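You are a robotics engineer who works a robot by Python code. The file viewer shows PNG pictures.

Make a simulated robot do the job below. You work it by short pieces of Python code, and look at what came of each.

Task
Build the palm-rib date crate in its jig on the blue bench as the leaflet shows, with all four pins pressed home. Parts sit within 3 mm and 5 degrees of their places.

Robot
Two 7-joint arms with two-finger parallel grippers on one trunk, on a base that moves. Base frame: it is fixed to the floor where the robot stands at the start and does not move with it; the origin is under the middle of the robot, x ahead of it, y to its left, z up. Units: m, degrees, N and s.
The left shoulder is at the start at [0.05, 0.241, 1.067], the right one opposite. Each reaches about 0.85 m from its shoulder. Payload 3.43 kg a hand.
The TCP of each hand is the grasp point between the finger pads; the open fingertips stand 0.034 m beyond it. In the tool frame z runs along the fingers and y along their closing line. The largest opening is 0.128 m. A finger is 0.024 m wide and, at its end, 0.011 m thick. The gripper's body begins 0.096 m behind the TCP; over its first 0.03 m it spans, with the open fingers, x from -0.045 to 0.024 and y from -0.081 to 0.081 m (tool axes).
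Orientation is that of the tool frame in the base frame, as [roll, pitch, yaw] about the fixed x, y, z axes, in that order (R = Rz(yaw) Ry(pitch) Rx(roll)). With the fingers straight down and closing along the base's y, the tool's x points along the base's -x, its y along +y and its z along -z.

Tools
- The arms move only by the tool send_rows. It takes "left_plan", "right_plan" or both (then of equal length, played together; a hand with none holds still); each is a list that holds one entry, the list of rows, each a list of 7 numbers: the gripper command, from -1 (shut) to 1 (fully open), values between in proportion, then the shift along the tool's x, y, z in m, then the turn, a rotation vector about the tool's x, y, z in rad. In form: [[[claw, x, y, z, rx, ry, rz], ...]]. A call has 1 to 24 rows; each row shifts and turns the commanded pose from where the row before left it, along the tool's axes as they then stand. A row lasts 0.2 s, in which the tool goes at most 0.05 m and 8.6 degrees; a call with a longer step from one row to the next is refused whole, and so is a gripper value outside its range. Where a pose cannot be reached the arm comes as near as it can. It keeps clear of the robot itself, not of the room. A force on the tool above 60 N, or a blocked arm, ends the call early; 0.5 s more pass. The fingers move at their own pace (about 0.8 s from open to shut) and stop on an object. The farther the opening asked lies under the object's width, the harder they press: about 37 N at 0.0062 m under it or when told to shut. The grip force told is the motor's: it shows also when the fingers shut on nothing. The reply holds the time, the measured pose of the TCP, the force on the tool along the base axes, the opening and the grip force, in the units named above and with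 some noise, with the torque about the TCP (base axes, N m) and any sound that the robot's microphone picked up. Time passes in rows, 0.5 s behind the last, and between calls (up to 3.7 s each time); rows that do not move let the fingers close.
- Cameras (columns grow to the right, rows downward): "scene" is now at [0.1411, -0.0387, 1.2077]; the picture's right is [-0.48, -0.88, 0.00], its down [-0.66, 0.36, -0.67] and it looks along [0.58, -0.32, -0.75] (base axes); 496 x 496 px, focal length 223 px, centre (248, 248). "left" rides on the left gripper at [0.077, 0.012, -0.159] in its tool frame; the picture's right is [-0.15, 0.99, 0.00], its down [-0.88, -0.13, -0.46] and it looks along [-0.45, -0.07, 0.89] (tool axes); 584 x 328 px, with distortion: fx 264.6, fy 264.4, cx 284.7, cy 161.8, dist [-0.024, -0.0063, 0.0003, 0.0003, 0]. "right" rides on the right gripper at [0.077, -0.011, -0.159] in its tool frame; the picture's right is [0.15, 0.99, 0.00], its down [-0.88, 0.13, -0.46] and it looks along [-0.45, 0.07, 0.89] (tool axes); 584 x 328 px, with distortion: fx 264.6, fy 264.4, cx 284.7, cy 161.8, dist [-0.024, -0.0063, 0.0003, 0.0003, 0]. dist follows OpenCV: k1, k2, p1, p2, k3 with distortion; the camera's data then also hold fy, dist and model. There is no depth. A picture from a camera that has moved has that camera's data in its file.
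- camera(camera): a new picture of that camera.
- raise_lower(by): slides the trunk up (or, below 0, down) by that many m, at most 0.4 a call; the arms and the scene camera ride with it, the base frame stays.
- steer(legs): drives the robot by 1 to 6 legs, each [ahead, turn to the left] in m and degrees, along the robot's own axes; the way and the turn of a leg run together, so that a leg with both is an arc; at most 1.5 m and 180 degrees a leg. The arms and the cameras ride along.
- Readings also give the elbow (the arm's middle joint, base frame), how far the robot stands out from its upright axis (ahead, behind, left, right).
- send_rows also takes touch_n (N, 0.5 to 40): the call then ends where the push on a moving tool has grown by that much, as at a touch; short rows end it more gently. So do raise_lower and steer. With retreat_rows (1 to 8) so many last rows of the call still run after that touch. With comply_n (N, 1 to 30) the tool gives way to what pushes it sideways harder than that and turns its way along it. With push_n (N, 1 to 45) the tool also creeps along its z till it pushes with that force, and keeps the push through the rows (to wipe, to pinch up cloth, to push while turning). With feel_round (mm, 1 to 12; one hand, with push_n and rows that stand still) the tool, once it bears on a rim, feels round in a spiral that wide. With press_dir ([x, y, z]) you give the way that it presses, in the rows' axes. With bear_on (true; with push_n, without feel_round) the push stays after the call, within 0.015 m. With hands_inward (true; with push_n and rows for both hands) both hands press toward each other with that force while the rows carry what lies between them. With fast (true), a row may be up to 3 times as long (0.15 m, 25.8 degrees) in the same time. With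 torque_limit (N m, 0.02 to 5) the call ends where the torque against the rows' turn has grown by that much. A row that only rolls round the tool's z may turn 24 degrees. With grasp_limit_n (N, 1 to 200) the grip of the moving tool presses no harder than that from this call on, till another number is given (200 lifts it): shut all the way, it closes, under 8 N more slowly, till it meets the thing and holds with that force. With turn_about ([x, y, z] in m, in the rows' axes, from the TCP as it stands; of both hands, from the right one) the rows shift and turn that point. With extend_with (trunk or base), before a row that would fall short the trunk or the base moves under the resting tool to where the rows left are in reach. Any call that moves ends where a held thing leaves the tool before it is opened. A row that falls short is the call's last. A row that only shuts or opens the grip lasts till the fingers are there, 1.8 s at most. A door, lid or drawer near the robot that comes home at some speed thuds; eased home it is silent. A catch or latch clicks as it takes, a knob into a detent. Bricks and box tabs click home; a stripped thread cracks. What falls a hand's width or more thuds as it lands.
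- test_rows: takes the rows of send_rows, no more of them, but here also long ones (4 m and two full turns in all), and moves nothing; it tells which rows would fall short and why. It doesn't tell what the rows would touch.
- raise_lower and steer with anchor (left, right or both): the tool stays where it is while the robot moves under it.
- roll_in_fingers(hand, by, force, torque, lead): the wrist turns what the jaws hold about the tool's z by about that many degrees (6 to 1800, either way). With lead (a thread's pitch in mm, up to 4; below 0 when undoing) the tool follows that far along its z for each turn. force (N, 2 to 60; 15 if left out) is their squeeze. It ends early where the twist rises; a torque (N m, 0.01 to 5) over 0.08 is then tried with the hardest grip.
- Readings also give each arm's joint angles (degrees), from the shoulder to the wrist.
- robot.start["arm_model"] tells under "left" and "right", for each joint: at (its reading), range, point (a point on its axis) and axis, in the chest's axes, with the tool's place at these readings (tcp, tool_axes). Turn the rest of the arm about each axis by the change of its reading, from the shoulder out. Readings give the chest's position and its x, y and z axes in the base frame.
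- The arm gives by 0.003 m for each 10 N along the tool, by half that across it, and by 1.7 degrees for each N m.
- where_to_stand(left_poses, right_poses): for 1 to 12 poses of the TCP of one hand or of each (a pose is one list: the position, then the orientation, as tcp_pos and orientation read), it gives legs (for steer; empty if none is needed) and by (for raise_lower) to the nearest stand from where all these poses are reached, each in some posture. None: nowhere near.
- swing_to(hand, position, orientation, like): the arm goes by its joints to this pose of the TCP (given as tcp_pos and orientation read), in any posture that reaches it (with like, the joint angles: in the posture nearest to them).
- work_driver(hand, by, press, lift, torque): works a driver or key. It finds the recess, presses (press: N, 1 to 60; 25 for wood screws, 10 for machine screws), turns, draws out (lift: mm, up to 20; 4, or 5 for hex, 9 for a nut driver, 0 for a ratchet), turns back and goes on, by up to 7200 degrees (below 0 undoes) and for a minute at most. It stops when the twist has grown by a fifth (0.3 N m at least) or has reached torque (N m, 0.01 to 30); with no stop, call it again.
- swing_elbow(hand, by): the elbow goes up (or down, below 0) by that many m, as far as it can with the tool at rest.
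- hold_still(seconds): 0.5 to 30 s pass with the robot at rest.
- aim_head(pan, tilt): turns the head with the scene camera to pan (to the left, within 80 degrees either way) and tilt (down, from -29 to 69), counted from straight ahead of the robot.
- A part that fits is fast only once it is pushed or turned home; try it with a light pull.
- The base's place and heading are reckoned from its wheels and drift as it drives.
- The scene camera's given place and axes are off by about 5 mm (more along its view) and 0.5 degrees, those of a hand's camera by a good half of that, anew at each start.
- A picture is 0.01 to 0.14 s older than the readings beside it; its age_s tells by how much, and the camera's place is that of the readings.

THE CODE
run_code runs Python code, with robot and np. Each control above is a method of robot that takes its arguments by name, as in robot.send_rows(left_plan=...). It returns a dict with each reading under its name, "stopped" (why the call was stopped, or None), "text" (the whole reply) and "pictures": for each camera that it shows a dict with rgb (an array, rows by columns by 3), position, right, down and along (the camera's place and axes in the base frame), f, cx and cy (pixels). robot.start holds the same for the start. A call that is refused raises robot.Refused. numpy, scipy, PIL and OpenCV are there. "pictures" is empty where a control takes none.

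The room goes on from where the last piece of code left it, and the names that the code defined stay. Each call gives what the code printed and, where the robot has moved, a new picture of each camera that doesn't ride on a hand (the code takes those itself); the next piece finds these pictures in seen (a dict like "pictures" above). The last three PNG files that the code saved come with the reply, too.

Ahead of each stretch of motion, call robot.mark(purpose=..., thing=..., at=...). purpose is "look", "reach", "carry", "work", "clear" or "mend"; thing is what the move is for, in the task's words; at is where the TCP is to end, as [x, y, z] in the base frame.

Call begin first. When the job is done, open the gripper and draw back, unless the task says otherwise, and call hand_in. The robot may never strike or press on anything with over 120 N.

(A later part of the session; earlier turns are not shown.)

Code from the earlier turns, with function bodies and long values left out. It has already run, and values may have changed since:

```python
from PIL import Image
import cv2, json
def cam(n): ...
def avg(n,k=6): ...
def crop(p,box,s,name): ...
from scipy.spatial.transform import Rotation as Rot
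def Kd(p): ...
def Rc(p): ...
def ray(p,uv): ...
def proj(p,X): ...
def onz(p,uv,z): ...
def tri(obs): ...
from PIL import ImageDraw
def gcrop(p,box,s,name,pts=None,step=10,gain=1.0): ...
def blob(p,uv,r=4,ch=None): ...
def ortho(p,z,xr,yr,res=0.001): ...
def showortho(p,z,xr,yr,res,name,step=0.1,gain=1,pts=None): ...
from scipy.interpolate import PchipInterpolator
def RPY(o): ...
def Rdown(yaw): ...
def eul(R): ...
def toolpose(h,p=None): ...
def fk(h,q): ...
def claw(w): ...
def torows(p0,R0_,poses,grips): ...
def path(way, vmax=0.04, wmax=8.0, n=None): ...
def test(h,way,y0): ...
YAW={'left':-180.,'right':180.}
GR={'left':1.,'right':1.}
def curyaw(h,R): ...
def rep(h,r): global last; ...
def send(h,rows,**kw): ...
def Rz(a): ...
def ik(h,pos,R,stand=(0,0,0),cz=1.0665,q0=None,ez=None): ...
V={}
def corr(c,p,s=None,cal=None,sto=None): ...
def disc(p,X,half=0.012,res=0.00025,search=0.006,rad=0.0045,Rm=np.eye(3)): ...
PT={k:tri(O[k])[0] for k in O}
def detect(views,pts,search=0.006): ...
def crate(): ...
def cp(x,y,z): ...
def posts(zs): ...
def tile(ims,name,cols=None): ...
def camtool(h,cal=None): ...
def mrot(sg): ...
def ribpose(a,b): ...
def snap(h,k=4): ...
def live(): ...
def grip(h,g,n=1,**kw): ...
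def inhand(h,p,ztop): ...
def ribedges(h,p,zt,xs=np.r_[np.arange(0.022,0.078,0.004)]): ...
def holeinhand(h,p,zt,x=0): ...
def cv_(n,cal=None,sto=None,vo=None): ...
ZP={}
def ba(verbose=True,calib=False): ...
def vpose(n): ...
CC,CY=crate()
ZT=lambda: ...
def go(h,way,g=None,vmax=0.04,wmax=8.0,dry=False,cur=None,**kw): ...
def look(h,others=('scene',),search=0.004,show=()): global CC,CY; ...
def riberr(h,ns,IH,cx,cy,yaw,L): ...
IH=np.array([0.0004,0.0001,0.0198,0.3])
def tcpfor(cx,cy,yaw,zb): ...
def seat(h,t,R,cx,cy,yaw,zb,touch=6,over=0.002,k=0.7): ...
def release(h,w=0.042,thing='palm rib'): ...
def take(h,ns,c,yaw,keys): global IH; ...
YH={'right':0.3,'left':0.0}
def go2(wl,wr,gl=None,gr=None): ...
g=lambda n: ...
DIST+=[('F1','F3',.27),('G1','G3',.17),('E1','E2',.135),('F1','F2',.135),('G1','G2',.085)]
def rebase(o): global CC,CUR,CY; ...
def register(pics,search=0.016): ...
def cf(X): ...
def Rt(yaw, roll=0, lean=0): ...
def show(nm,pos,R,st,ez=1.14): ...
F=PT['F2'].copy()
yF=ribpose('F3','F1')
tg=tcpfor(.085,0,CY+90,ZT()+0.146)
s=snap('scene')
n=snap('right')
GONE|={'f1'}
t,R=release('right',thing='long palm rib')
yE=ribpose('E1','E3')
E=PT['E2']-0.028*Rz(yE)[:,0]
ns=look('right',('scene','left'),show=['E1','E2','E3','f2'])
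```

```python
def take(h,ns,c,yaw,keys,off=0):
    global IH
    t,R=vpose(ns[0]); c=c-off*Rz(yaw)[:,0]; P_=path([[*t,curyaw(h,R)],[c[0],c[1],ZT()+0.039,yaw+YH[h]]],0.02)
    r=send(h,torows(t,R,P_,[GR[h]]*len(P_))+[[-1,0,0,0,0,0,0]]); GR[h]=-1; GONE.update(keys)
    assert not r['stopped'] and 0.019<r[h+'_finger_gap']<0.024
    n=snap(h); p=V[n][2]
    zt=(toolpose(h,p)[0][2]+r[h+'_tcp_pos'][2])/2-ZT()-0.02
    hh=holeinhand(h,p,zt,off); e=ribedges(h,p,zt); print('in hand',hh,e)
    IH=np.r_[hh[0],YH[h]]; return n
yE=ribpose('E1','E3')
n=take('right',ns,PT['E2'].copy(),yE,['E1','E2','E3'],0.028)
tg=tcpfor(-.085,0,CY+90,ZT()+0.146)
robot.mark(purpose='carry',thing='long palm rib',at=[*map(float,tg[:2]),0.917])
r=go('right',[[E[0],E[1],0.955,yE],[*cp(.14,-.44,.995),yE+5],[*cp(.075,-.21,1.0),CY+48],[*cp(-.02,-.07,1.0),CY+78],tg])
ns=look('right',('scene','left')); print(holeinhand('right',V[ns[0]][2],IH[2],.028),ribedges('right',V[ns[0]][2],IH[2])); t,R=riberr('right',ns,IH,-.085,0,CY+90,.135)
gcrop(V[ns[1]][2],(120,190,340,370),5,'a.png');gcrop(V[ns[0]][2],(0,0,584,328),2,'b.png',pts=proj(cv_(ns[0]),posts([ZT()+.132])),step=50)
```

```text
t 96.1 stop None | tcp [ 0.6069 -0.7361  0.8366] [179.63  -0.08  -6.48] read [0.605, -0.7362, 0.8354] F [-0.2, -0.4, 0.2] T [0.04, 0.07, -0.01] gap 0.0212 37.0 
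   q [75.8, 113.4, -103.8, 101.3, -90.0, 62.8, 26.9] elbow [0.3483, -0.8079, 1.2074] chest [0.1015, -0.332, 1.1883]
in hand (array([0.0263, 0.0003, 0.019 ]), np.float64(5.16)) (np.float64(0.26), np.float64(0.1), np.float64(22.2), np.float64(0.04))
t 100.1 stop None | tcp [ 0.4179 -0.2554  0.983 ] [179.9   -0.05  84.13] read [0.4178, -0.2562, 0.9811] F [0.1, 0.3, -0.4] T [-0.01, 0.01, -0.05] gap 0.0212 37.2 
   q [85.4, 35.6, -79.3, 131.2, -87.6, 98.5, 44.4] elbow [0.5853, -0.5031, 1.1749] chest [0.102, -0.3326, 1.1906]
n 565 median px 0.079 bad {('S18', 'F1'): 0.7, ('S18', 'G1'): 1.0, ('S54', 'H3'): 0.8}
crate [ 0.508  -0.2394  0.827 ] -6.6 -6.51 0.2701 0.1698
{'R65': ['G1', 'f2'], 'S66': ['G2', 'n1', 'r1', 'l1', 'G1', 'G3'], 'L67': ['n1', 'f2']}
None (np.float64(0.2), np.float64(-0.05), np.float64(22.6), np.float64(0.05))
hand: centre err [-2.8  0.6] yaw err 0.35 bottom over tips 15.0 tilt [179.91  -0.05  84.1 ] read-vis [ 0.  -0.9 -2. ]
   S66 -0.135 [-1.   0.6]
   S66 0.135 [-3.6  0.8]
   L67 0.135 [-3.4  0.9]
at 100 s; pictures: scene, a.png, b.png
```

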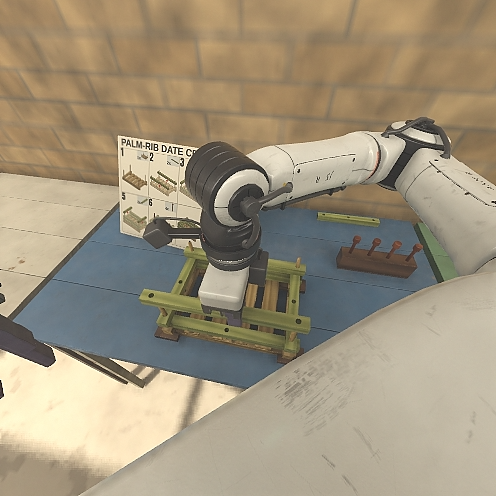

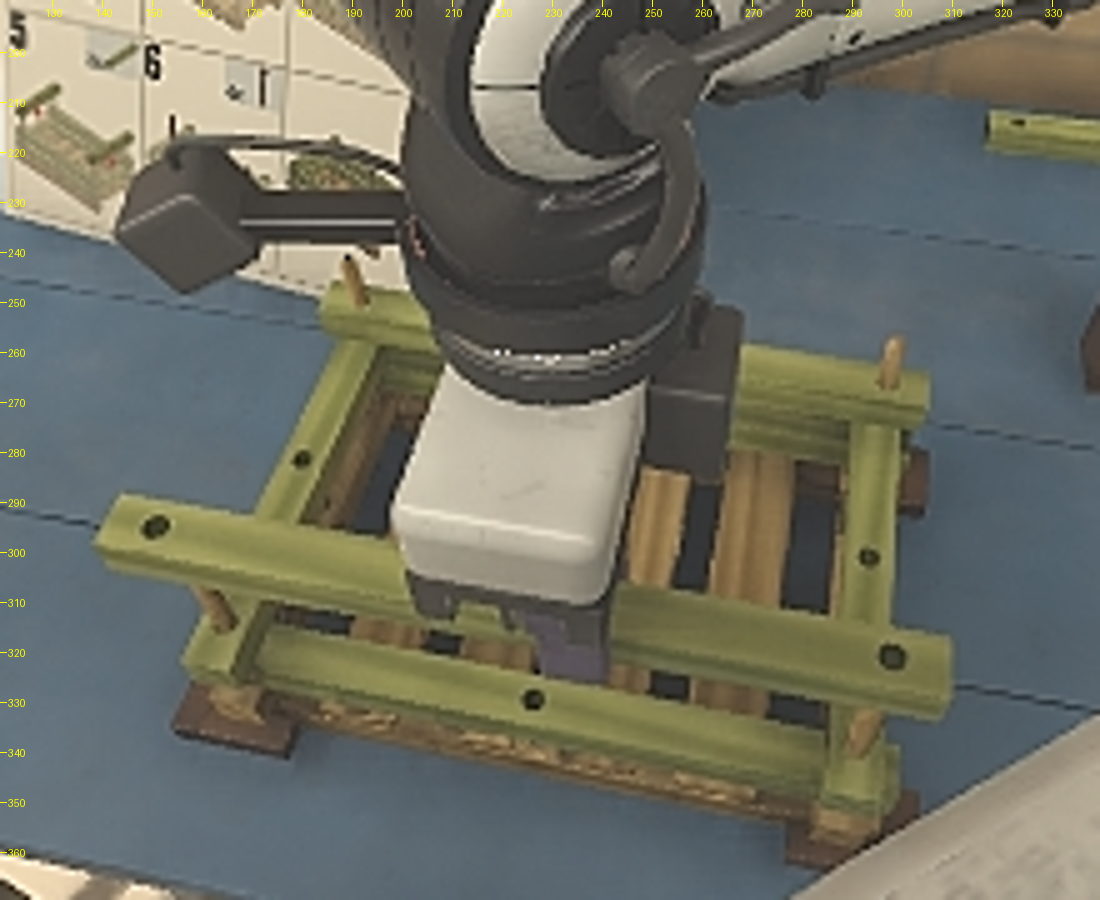

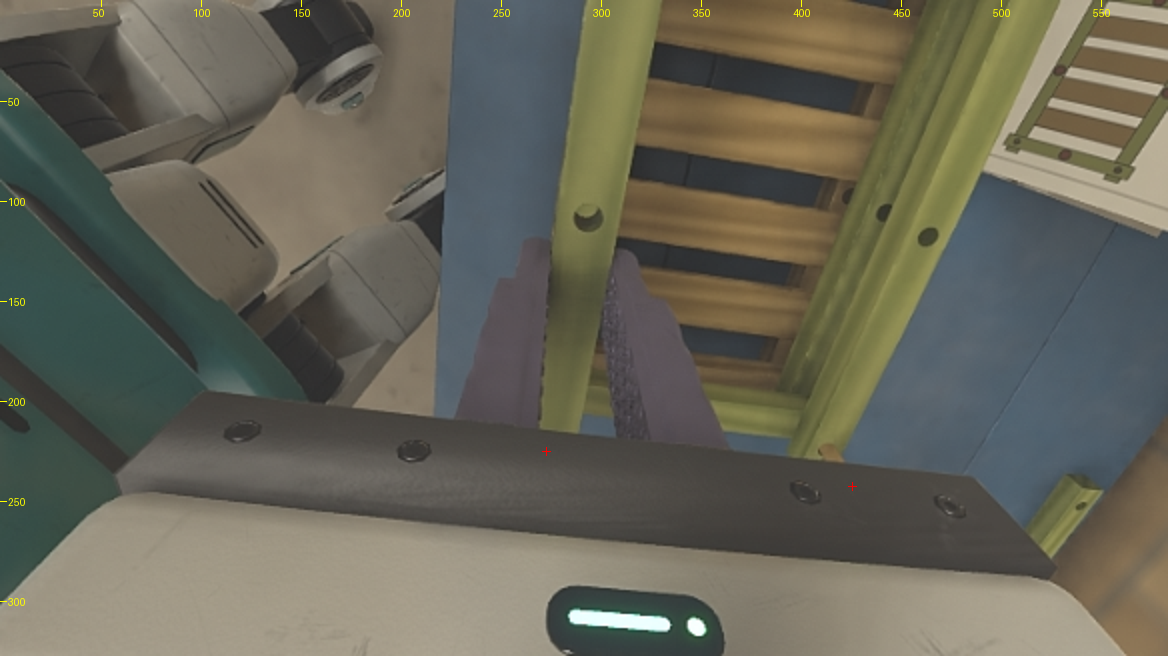

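```python
IH[3]=0.25
r=seat('right',t+[.0003,0,0],R,-.085,0,CY+90,ZT()+0.08,k=0.8)
s=snap('scene'); n=snap('right'); l=snap('left')
gcrop(V[s][2],(140,190,340,370),5,'a.png'); crop(V[l][2],(0,0,584,328),2,'b.png')
```

```text
t 103.2 stop None | tcp [ 0.4188 -0.2552  0.9159] [179.99  -0.19  83.43] read [0.4188, -0.2557, 0.9156] F [-0.1, -1.7, 3.2] T [0.14, -0.05, -0.06] gap 0.0212 36.8 
   q [77.6, 36.5, -86.4, 130.7, -100.1, 93.5, 43.2] elbow [0.5827, -0.5086, 1.1344] chest [0.1017, -0.3328, 1.1906]
wanted z 0.916
at 103 s; pictures: scene, a.png, b.png
```

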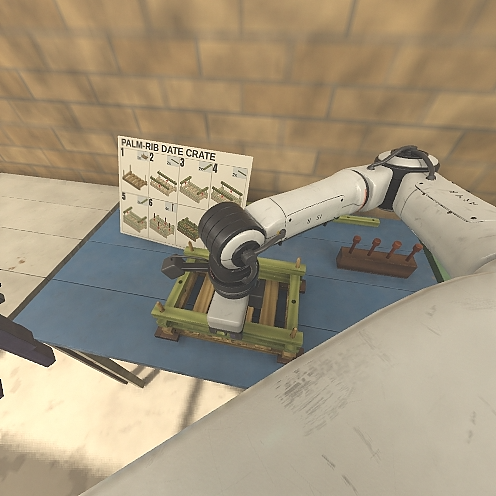

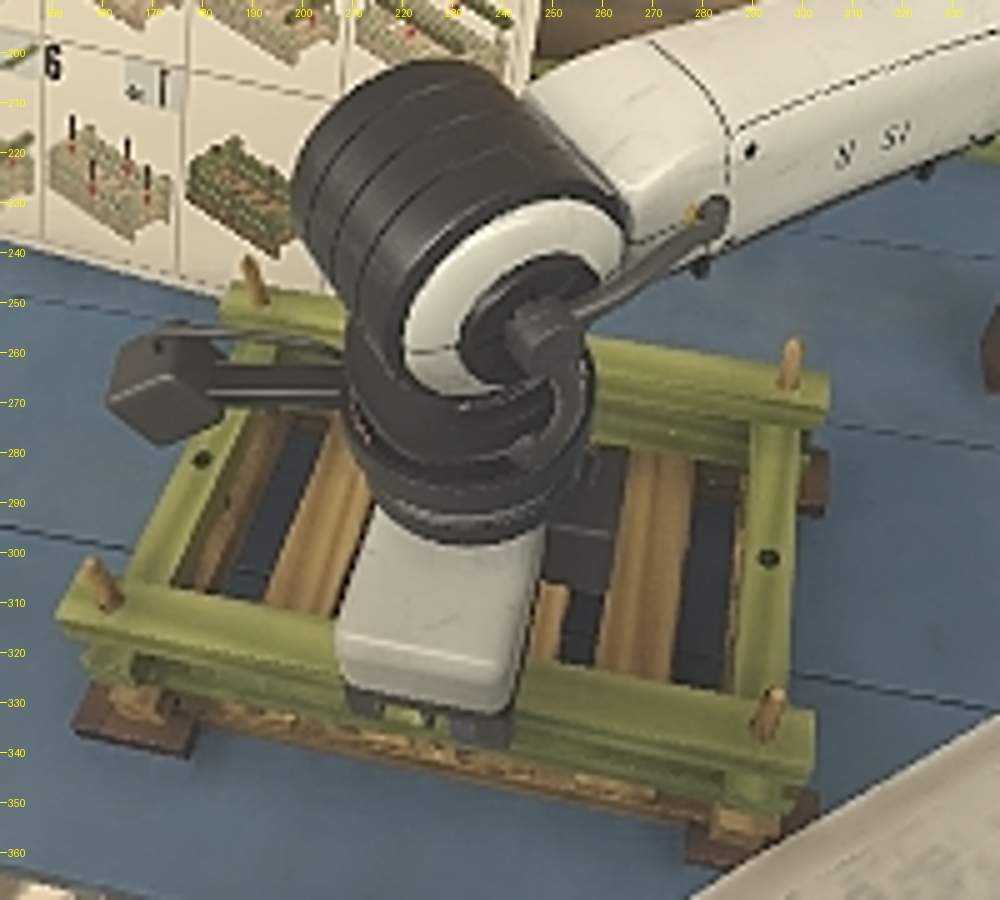

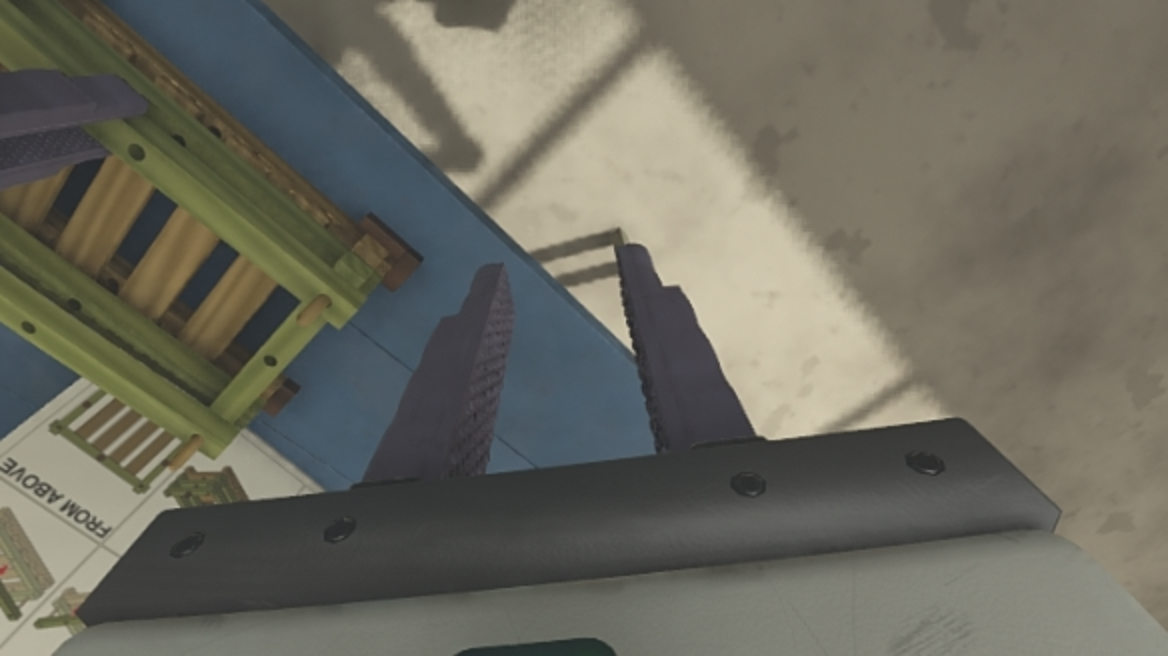

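```python
GONE|={'n1'}; detect([n,s,l],live(),0.003)
def ang(h,R):
    a=Rot.from_matrix(R@np.diag([1,-1,-1])).as_euler('ZXY',degrees=True)
    y=YAW[h]+(a[0]-YAW[h]+180)%360-180; o=[y,a[1],-a[2]]; assert np.allclose(Rt(*o),R,atol=1e-6); return o
def path6(way,vmax=0.04,wmax=8.0,n=None):
    W=np.array(way,float); cost=lambda d:np.maximum(np.linalg.norm(d[:,:3],axis=1)/vmax,np.linalg.norm(d[:,3:],axis=1)/wmax)
    s=np.r_[0,np.cumsum(np.maximum(cost(np.diff(W,axis=0)),1e-3))]; F=PchipInterpolator(s,W)(np.linspace(0,s[-1],400))
    s2=np.r_[0,np.cumsum(np.maximum(cost(np.diff(F,axis=0)),1e-9))]
    n=n or int(np.ceil(s2[-1]+1.0)); w=np.ones(n); w[0]=w[-1]=.5; ss=np.cumsum(w)/w.sum()*s2[-1]
    Q=np.stack([np.interp(ss,s2,F[:,i]) for i in range(6)],1); return [(q[:3],Rt(*q[3:])) for q in Q]
def go6(h,way,g=None,vmax=0.04,wmax=7.8,dry=False,cur=None,tail=(),**kw):
    p,R=cur if cur is not None else toolpose(h); P_=path6([[*p,*ang(h,R)]]+[list(w)+[0]*(6-len(w)) for w in way],vmax,wmax)
    g=GR[h] if g is None else g; rows=torows(p,R,P_,[g]*len(P_))+list(tail)
    idx=np.unique(np.linspace(0,len(P_)-1,min(24,len(P_))).round().astype(int))
    t=robot.test_rows(**{h+'_plan':[torows(p,R,[P_[i] for i in idx],[g]*len(idx))]})['text']
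    if dry: print('dry',len(rows),t); return P_
    assert 'every row is in reach' in t,t
    GR[h]=rows[-1][0]; return send(h,rows,**kw)
print(ang('right',Rt(80,-9,20)))
t,R=release('right',0.038,thing='long palm rib')
PT['n2']=cp(-.085,0,ZT()+.10); ZP['n2']=.08
G=PT['G2'].copy(); yG=ribpose('G3','G1'); RG=Rt(yG,-9); gp=lambda d:[*(G-[0,0,.01]-RG[:,2]*d),yG,-9,0]
robot.mark(purpose='reach',thing='short palm rib',at=[*map(float,gp(.031)[:3])])
r=go6('right',[[t[0]+.003,t[1],0.965,YAW['right']],[*cp(0,-.09,.99),yG,-1],[*cp(.31,-.27,.975),yG,-8],gp(.11),gp(.066)])
ns=look('right',('scene','left'),show=['G1','G2','G3','n2']); print(vpose(ns[0])[0],gp(.066),ribpose('G3','G1'),cf(PT['n2']))
crop(V[ns[0]][2],(0,0,584,328),2,'a.png'); gcrop(V[ns[1]][2],(290,110,420,250),6,'b.png')
```

```text
[np.float64(80.0), np.float64(-9.0), np.float64(19.99999999999999)]
t 108.1 stop None | tcp [ 0.8667 -0.5926  0.873 ] [171.1    0.08  84.65] read [0.8668, -0.5924, 0.8731] F [-0.1, -0.7, 0.6] T [0.01, 0.0, -0.01] gap 0.0381 0.0 
   q [72.4, 66.2, -78.8, 51.7, -96.2, 73.7, -65.7] elbow [0.5415, -0.6636, 1.15] chest [0.1013, -0.3329, 1.1881]
n 585 median px 0.08 bad {('S18', 'F1'): 0.7, ('S18', 'G1'): 1.0, ('S54', 'H3'): 0.8}
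G2 [ 0.874  -0.595   0.8171] [0.4  0.42 0.63] 24
G1 [ 0.8821 -0.5104  0.817 ] [0.4  0.41 0.63] 24
G3 [ 0.8658 -0.6796  0.8169] [0.42 0.44 0.63] 17
n2 [ 0.4231 -0.2287  0.8971] [0.4  0.35 0.67] 2
crate [ 0.5081 -0.2394  0.827 ] -6.6 -6.51 0.2701 0.1698
{'R71': ['G2', 'G1', 'G3'], 'S72': ['r1', 'l1', 'G1', 'G3', 'f2', 'n2'], 'L73': ['l1', 'f2', 'n2']}
[ 0.8664 -0.5919  0.872 ] [np.float64(0.8635202157795999), np.float64(-0.5938238517574993), np.float64(0.8723093984378233), np.float64(84.47826859403195), -9, 0] 84.52118839529355 [-0.0856  0.0009  0.8971]
at 108 s; pictures: scene, a.png, b.png
```

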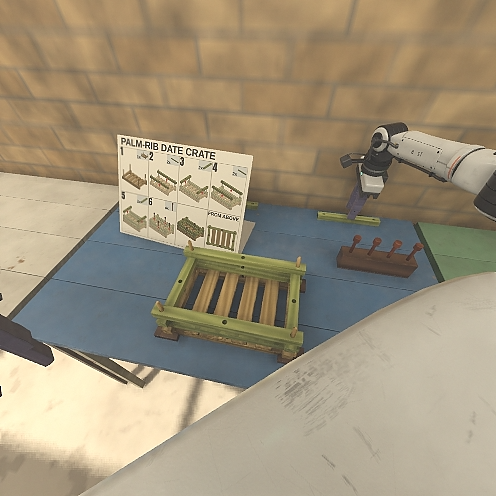

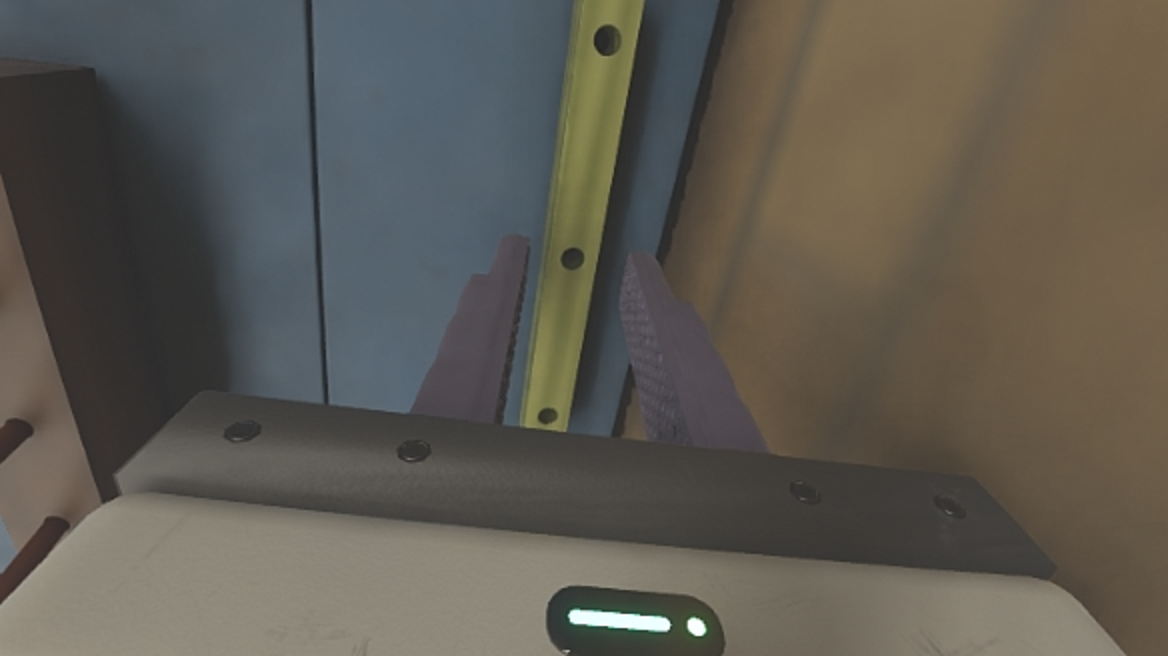

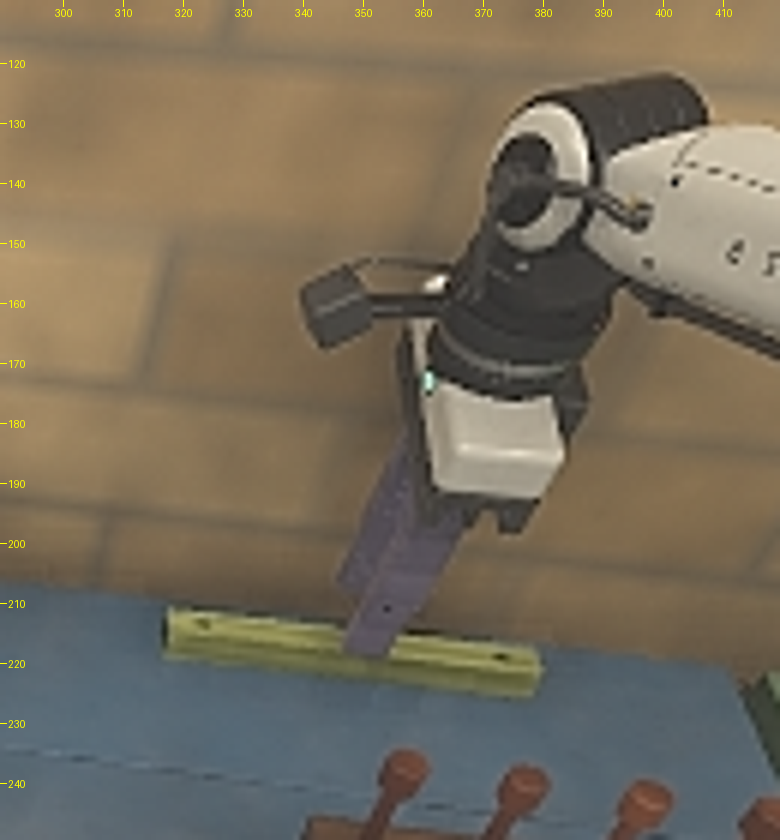

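```python
G=PT['G2'].copy(); yG=ribpose('G3','G1')+0.3
r=go6('right',[gp(.0305)],cur=vpose(ns[0]),vmax=0.015,touch_n=5)
assert not r['stopped']
r=grip('right',-1); GONE|={'G1','G2','G3'}
n=snap('right'); p=V[n][2]
for z in (0.018,0.020): print(holeinhand('right',p,z),holeinhand('right',p,z,.085),ribedges('right',p,z))
crop(p,(0,0,584,328),2,'a.png')
```

```text
t 109.9 stop None | tcp [ 0.8689 -0.5942  0.8391] [171.05   0.04  84.96] read [0.8693, -0.5958, 0.8383] F [0.9, -0.2, 2.5] T [-0.02, 0.04, -0.01] gap 0.0377 0.1 
   q [68.7, 63.4, -78.8, 46.7, -94.7, 69.5, -68.5] elbow [0.547, -0.6535, 1.1355] chest [0.101, -0.3327, 1.1882]
t 110.6 stop None | tcp [ 0.8688 -0.5939  0.8386] [171.04   0.02  84.91] read [0.8693, -0.5955, 0.8378] F [-0.5, 0.1, 1.9] T [-0.01, -0.01, -0.05] gap 0.0215 37.2 
   q [68.6, 63.5, -78.8, 46.8, -94.7, 69.4, -68.3] elbow [0.5422, -0.6514, 1.1349] chest [0.1012, -0.3327, 1.1881]
(array([ 0.0002, -0.0002,  0.018 ]), np.float64(5.21)) (array([0.0843, 0.0003, 0.018 ]), np.float64(5.06)) (np.float64(0.35), np.float64(-0.13), np.float64(21.9), np.float64(0.03))
(array([-0.0007, -0.0001,  0.02  ]), np.float64(5.26)) (array([0.0844, 0.0005, 0.02  ]), np.float64(5.12)) (np.float64(0.36), np.float64(0.02), np.float64(22.2), np.float64(0.03))
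at 111 s; pictures: scene, a.png
```

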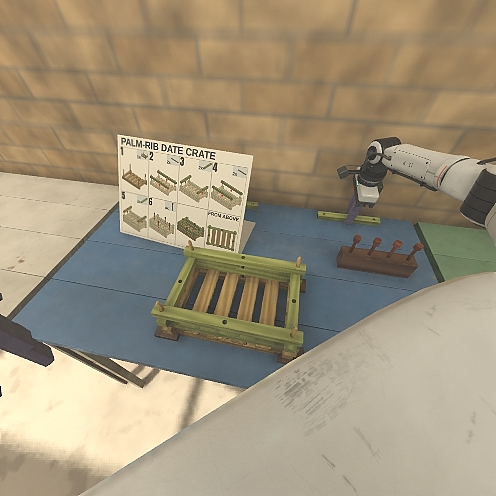

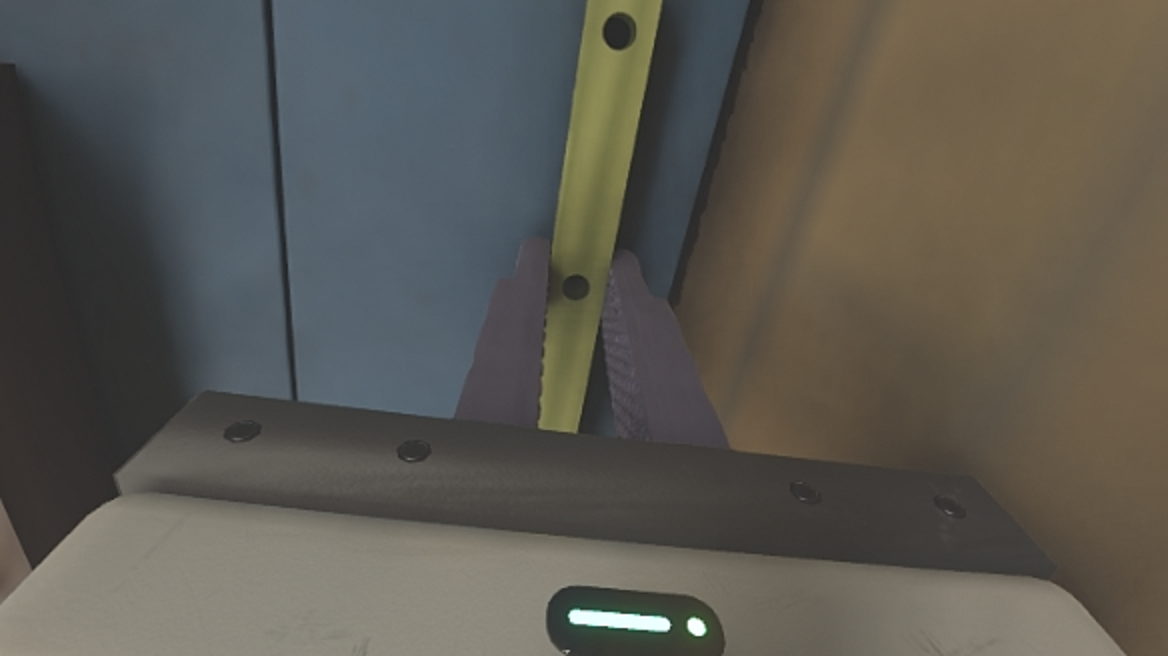

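```python
IH=np.array([-.0005,0,.0195,0.35])
tg=tcpfor(0,-.135,CY,ZT()+0.145)
robot.mark(purpose='carry',thing='short palm rib',at=[*map(float,tg[:2]),0.937])
r=go6('right',[gp(.085),[*cp(.30,-.28,.985),CY+80,-4],[*cp(.10,-.18,1.0),CY+12,0],tg])
ns=look('right',('scene','left')); print(holeinhand('right',V[ns[0]][2],IH[2]),ribedges('right',V[ns[0]][2],IH[2])); t,R=riberr('right',ns,IH,0,-.135,CY,.085)
gcrop(V[ns[1]][2],(220,190,380,370),5,'a.png');gcrop(V[ns[0]][2],(0,0,584,328),2,'b.png',pts=proj(cv_(ns[0]),posts([ZT()+.132])),step=50)
```

```text
t 114.7 stop None | tcp [ 0.4949 -0.3743  0.9798] [-179.95   -0.32   -6.05] read [0.4941, -0.3756, 0.9813] F [0.2, 0.0, -0.5] T [0.03, 0.01, 0.01] gap 0.0215 36.4 
   q [82.9, 68.0, -75.4, 138.2, -86.0, 97.5, 109.1] elbow [0.5398, -0.6704, 1.175] chest [0.1014, -0.333, 1.1882]
n 594 median px 0.079 bad {('S18', 'F1'): 0.7, ('S18', 'G1'): 1.0}
crate [ 0.5081 -0.2394  0.827 ] -6.6 -6.51 0.2702 0.1698
{'R75': ['l1', 'n2'], 'S76': ['l1', 'H3', 'f2', 'n2'], 'L77': ['l1', 'f2', 'n2']}
(array([-0.0012,  0.0001,  0.0195]), np.float64(4.89)) (np.float64(0.8), np.float64(-1.51), np.float64(24.25), np.float64(0.14))
hand: centre err [ 1.7 -1.1] yaw err 0.19 bottom over tips 11.8 tilt [-179.94   -0.32   -6.04] read-vis [-0.6 -0.9  0.9]
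   S76 -0.085 [ 2.3 -1.9]
at 115 s; pictures: scene, a.png, b.png
```

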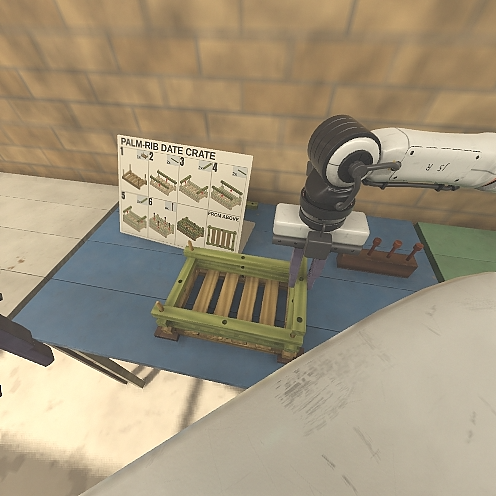

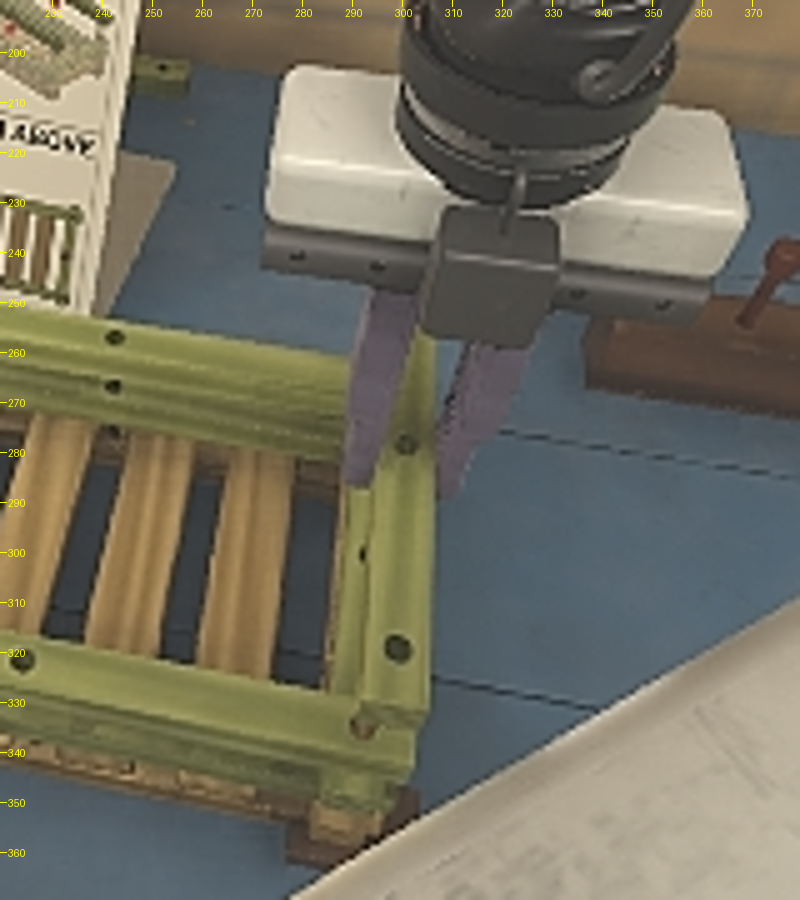

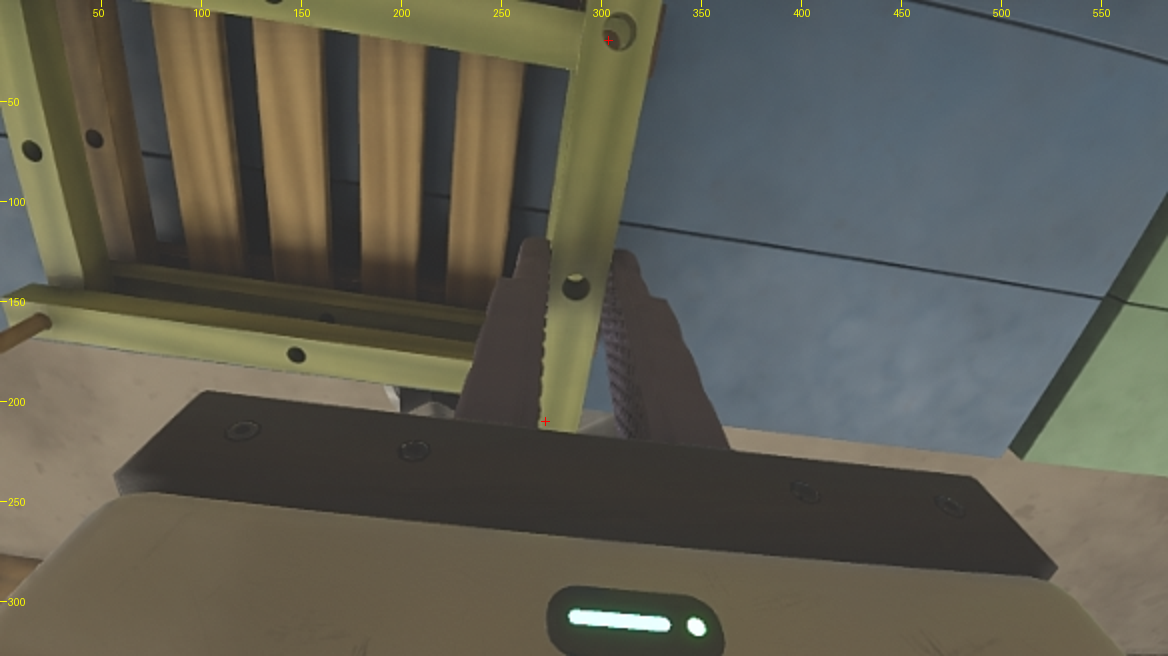

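```python
r=seat('right',t+[.0002,-.0002,0],R,0,-.135,CY,ZT()+0.10,k=0.75)
s=snap('scene'); n=snap('right'); l=snap('left')
gcrop(V[s][2],(140,190,340,370),5,'a.png'); crop(V[n][2],(0,0,584,328),2,'b.png')
print(cf(PT['H3']))
Hc=PT['H3']; ims=[]
for v in('S49','S76'):
    showortho(cv_(v),ZT()+.02,(Hc[0]-.08,Hc[0]+.07),(Hc[1]-.06,Hc[1]+.06),.0003,'x.png',step=.02,gain=1.6); ims.append(Image.open('x.png').copy())
tile(ims,'c.png')
```

```text
t 117.3 stop stopped in row 5 (right hand): the force on the tool changed by as much as was asked; the commanded pose now lies on the row's line, as far along as the tool got | tcp [ 0.4901 -0.375   0.9368] [179.97   0.02  -6.56] read [0.4908, -0.3747, 0.9365] F [-0.2, -1.3, 0.5] T [0.01, 0.0, -0.01] gap 0.0214 37.0 
   q [76.5, 68.2, -79.2, 138.6, -94.6, 92.5, 109.3] elbow [0.5378, -0.672, 1.1621] chest [0.1013, -0.3329, 1.1881]
wanted z 0.9366
[0.4131 0.0328 0.8171]
at 117 s; pictures: scene, b.png, x.png, c.png
```

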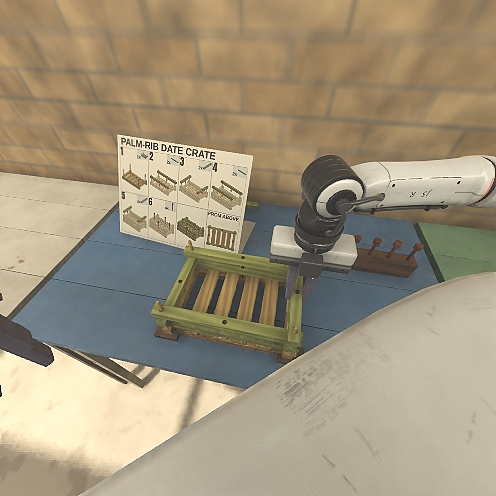

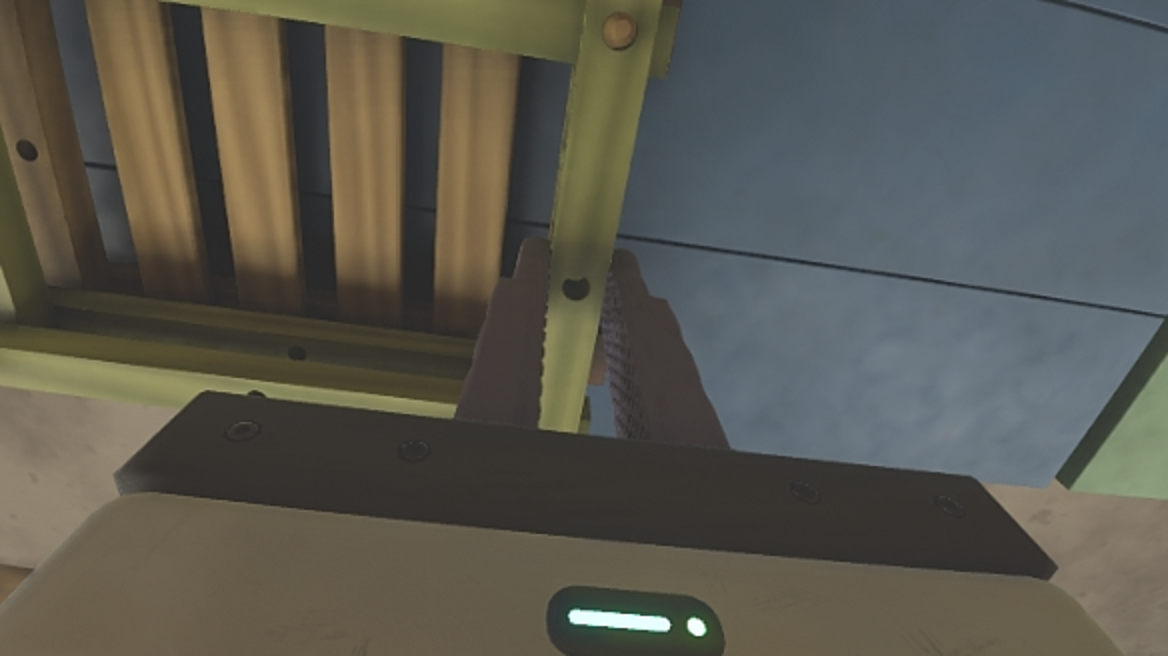

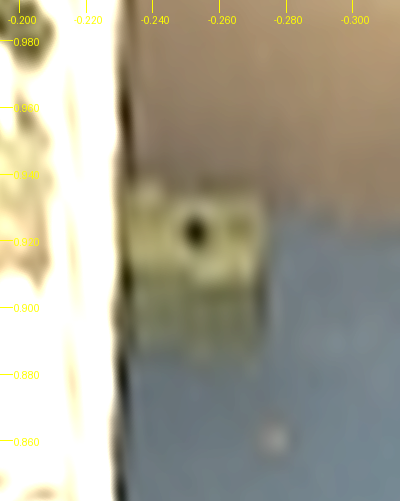

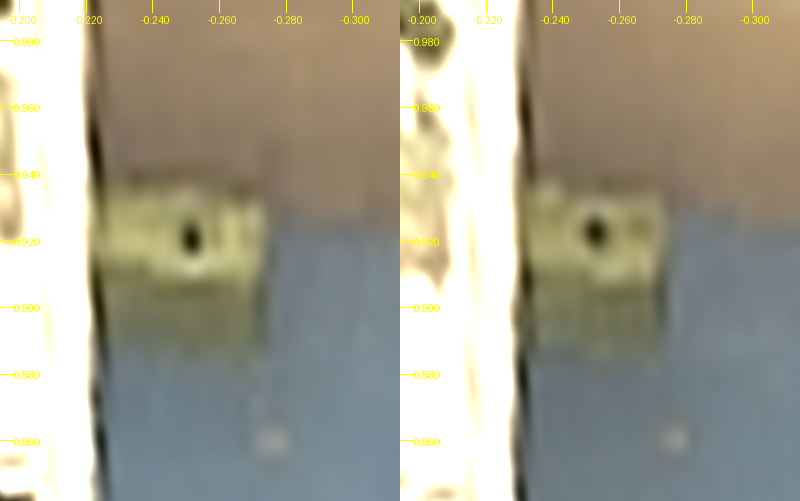

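```python
GONE|={'r1'}; detect([n,s,l],live(),0.003)
t,R=release('right',0.042,thing='short palm rib')
PT['r2']=cp(0,-.135,ZT()+.12); ZP['r2']=.10
robot.mark(purpose='reach',thing='short palm rib',at=[*map(float,cp(.389,.05,.835))])
r=go6('right',[[t[0]+.003,t[1],0.975,CY],[*cp(.09,-.135,.995),CY+28,0,5],[*cp(.28,-.11,.975),CY+80,0,20],[*cp(.35,-.06,.95),CY+90,0,24]],g=claw(0.08))
ns=look('right',('scene','left'),show=['H3','r2']); print(cf(vpose(ns[0])[0]),cf(PT['r2']),cf(PT['H3']))
gcrop(V[ns[0]][2],(0,0,584,328),2,'a.png',step=50,gain=1.3)
```

```text
t 121.7 stop None | tcp [ 0.8505 -0.3374  0.949 ] [-179.86  -24.18   83.5 ] read [0.8504, -0.3379, 0.9484] F [1.0, 1.2, -0.2] T [-0.02, 0.0, 0.02] gap 0.0805 0.1 
   q [78.5, 49.5, -70.8, 50.4, -83.3, 78.2, -52.5] elbow [0.577, -0.5782, 1.1513] chest [0.1012, -0.333, 1.1878]
n 608 median px 0.078 bad {('S18', 'F1'): 0.7, ('S18', 'G1'): 1.0}
H3 [ 0.922  -0.2533  0.8174] [0.67 0.49 0.66] 5
r2 [ 0.4919 -0.374   0.9173] [0.57 0.51 0.69] 1
crate [ 0.5081 -0.2393  0.8273] -6.59 -6.5 0.2701 0.1698
{'R81': ['H3'], 'S82': ['l1', 'f2', 'n2', 'r2'], 'L83': ['l1', 'f2', 'n2']}
[ 0.3516 -0.0591  0.949 ] [-0.0007 -0.1356  0.9173] [0.4128 0.0334 0.8174]
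at 122 s; pictures: scene, a.png
```

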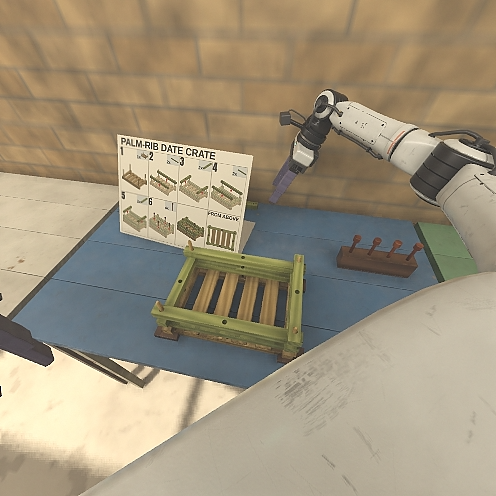

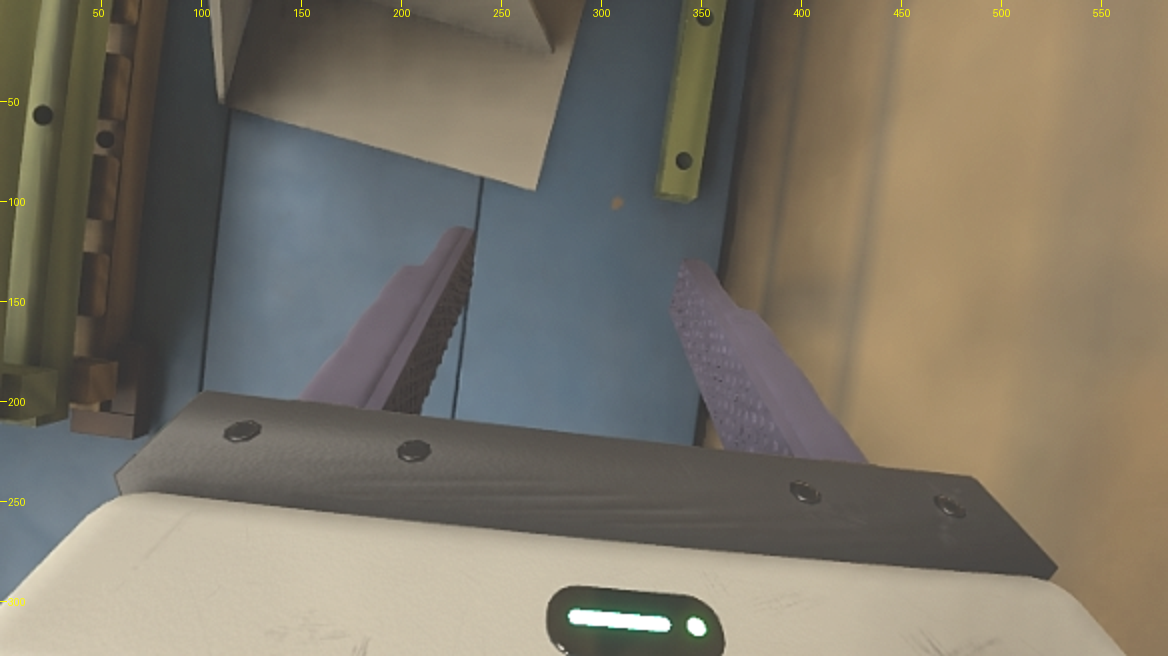

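```python
p=cv_('R81'); PT['H2']=onz(p,(352,8.5),ZT()+.02); DIST+=[('H2','H3',.085)]
detect(['R81'],['H2'],0.004); ba(['H2','H3']); CC,CY=crate(); print(cf(PT['H2']),cf(PT['H3']),ribpose('H3','H2')-CY)
for uv in [(267,94),(292,0),(276,26),(110,52)]: print(cf(onz(p,uv,ZT()+.002)))
def wallimg(n,d,yr,zr):
    Y,Z=np.meshgrid(np.arange(*yr,0.002),np.arange(*zr,0.002)); G=np.r_[CC,0]+np.stack([np.full_like(Y,d),Y,Z],-1)@Rz(CY).T
    a=np.log(cv2.remap(V[n][2]['rgb'].astype(np.float32).mean(2),*np.moveaxis(proj(cv_(n),G).astype(np.float32),-1,0),cv2.INTER_LINEAR)+1)
    return cv2.GaussianBlur(a,(0,0),1.5)-cv2.GaussianBlur(a,(0,0),10)
for d in np.arange(0.45,0.476,0.002):
    print(round(d,3),np.corrcoef(wallimg('R81',d,(-.14,-.01),(.85,1.03)).ravel(),wallimg('S49',d,(-.14,-.01),(.85,1.03)).ravel())[0,1].round(2),end=' | ')
```

```text
n 609 median px 0.078 bad {('S18', 'F1'): 0.7, ('S18', 'G1'): 1.0}
H3 [ 0.922  -0.2533  0.8174] [0.66 0.49 0.66] 5
H2 [ 0.9328 -0.1692  0.8172] [0.67 0.55 0.66] 1
crate [ 0.5081 -0.2393  0.8272] -6.59 -6.5 0.2701 0.1698
[0.4139 0.1183 0.8172] [0.4128 0.0334 0.8174] 89.26453787986058
[0.328  0.0082 0.7993]
[0.3433 0.1255 0.7993]
[0.3282 0.0913 0.7993]
[0.1368 0.0318 0.7993]
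0.45 0.08 | 0.452 0.08 | 0.454 0.08 | 0.456 0.08 | 0.458 0.09 | 0.46 0.09 | 0.462 0.09 | 0.464 0.08 | 0.466 0.07 | 0.468 0.05 | 0.47 0.03 | 0.472 0.02 | 0.474 0.0 |
at 122 s; pictures: none, as the robot has not moved
```

```python
def wrect(n,d,yr,zr,res=0.001):
    Y,Z=np.meshgrid(np.arange(yr[1],yr[0],-res),np.arange(zr[1],zr[0],-res)); G=np.r_[CC,0]+np.stack([np.full_like(Y,d),Y,Z],-1)@Rz(CY).T
    a=cv2.remap(V[n][2]['rgb'],*np.moveaxis(proj(cv_(n),G).astype(np.float32),-1,0),cv2.INTER_LINEAR).astype(np.float32); return a
ims=[]
for v in('S49','S62','R81','R71','R53','S3'):
    a=wrect(v,.461,(-.4,.05),(.78,1.08)); c=cv2.GaussianBlur((a[...,2]+1)/(a[...,0]+1),(0,0),1.5); m=np.median(c[c<.95]); im=Image.fromarray(np.clip(128+(c-m)*900,0,255).astype(np.uint8)).convert('RGB'); ImageDraw.Draw(im).text((3,3),v,fill='red'); ims.append(im)
tile(ims,'a.png',3)
from scipy.signal import find_peaks
for d in(.455,.461,.467):
  for v,yr in(('S49',(-.14,-.02)),('R81',(-.12,-.02)),('S62',(-.33,-.24)),('R71',(-.31,-.24))):
    a=wrect(v,d,yr,(.82,1.08)); c=cv2.GaussianBlur((a[...,2]+1)/(a[...,0]+1),(0,0),2); pr=np.median(c,1); print(d,v,(1.08-find_peaks(pr,prominence=0.015)[0]*.001).round(3))
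```

```text
0.455 S49 [1.017 0.933 0.853]
0.455 R81 [1.024 0.938]
0.455 S62 [1.02  0.933 0.852]
0.455 R71 [0.935 0.86 ]
0.461 S49 [1.014 0.929 0.848]
0.461 R81 [1.02  0.929]
0.461 S62 [1.018 0.93  0.848]
0.461 R71 [0.93  0.849]
0.467 S49 [1.012 0.926 0.844]
0.467 R81 [1.014 0.919]
0.467 S62 [1.015 0.926 0.845]
0.467 R71 [0.924 0.839]
at 122 s; pictures: a.png
```

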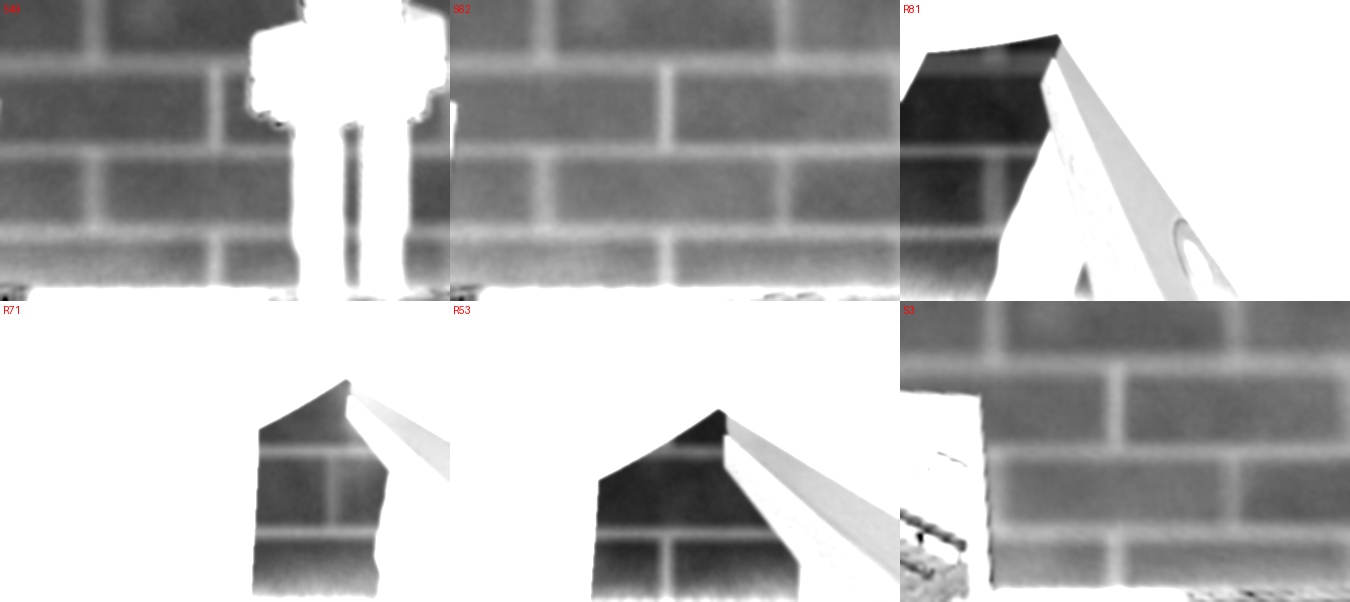

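```python
r=robot.steer(legs=[[0,25]],anchor='right'); print(r['robot x, y, heading']); rep('right',r); YAW['left']+=25
Sx=avg('scene',3);Rx=avg('right',3)
register([('scene',Sx),('right',Rx)],0.010)
ns=look('right',('scene',),show=['H2','H3']); print('robot',cf(np.r_[r['robot x, y, heading'][:2],0]),cf(vpose(ns[0])[0]),cf(PT['H3']),cf(PT['H2']))
gcrop(V[ns[0]][2],(0,0,584,328),2,'a.png',step=50,gain=1.3)
```

```text
[0.1041, -0.3344, 58.1]
t 126.4 stop None | tcp [ 0.8509 -0.3363  0.9503] [-179.94  -24.1    83.73] read [0.8511, -0.3373, 0.9483] F [0.1, 0.6, 0.6] T [0.04, 0.0, 0.02] gap 0.0805 0.2 
   q [61.6, 97.3, -70.9, 75.5, -65.2, 66.6, -52.4] elbow [0.5903, -0.5916, 1.2039] chest [0.1013, -0.3328, 1.1878]
register 5 [-0.0025  0.0007  0.0044] 0.23
register 5 [-0.0025  0.0007  0.0044] 0.22
crate [ 0.5096 -0.2423  0.8272] -6.85 -6.76 0.2701 0.1698
n 614 median px 0.078 bad {('S18', 'F1'): 0.7, ('S18', 'G1'): 1.0, ('S57', 'H3'): 0.6, ('S62', 'H3'): 0.6}
H3 [ 0.9233 -0.2585  0.8174] [0.74 0.76 0.65] 6
H2 [ 0.9346 -0.1743  0.8173] [0.74 0.81 0.65] 2
crate [ 0.5094 -0.2421  0.8273] -6.95 -6.86 0.2701 0.1698
{'R84': ['H3', 'H2'], 'S85': ['l1', 'f2', 'n2']}
robot [-0.3912 -0.1405  0.    ] [ 0.3504 -0.0527  0.9499] [0.4128 0.0336 0.8174] [0.4139 0.1185 0.8173]
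at 126 s; pictures: scene, a.png
```

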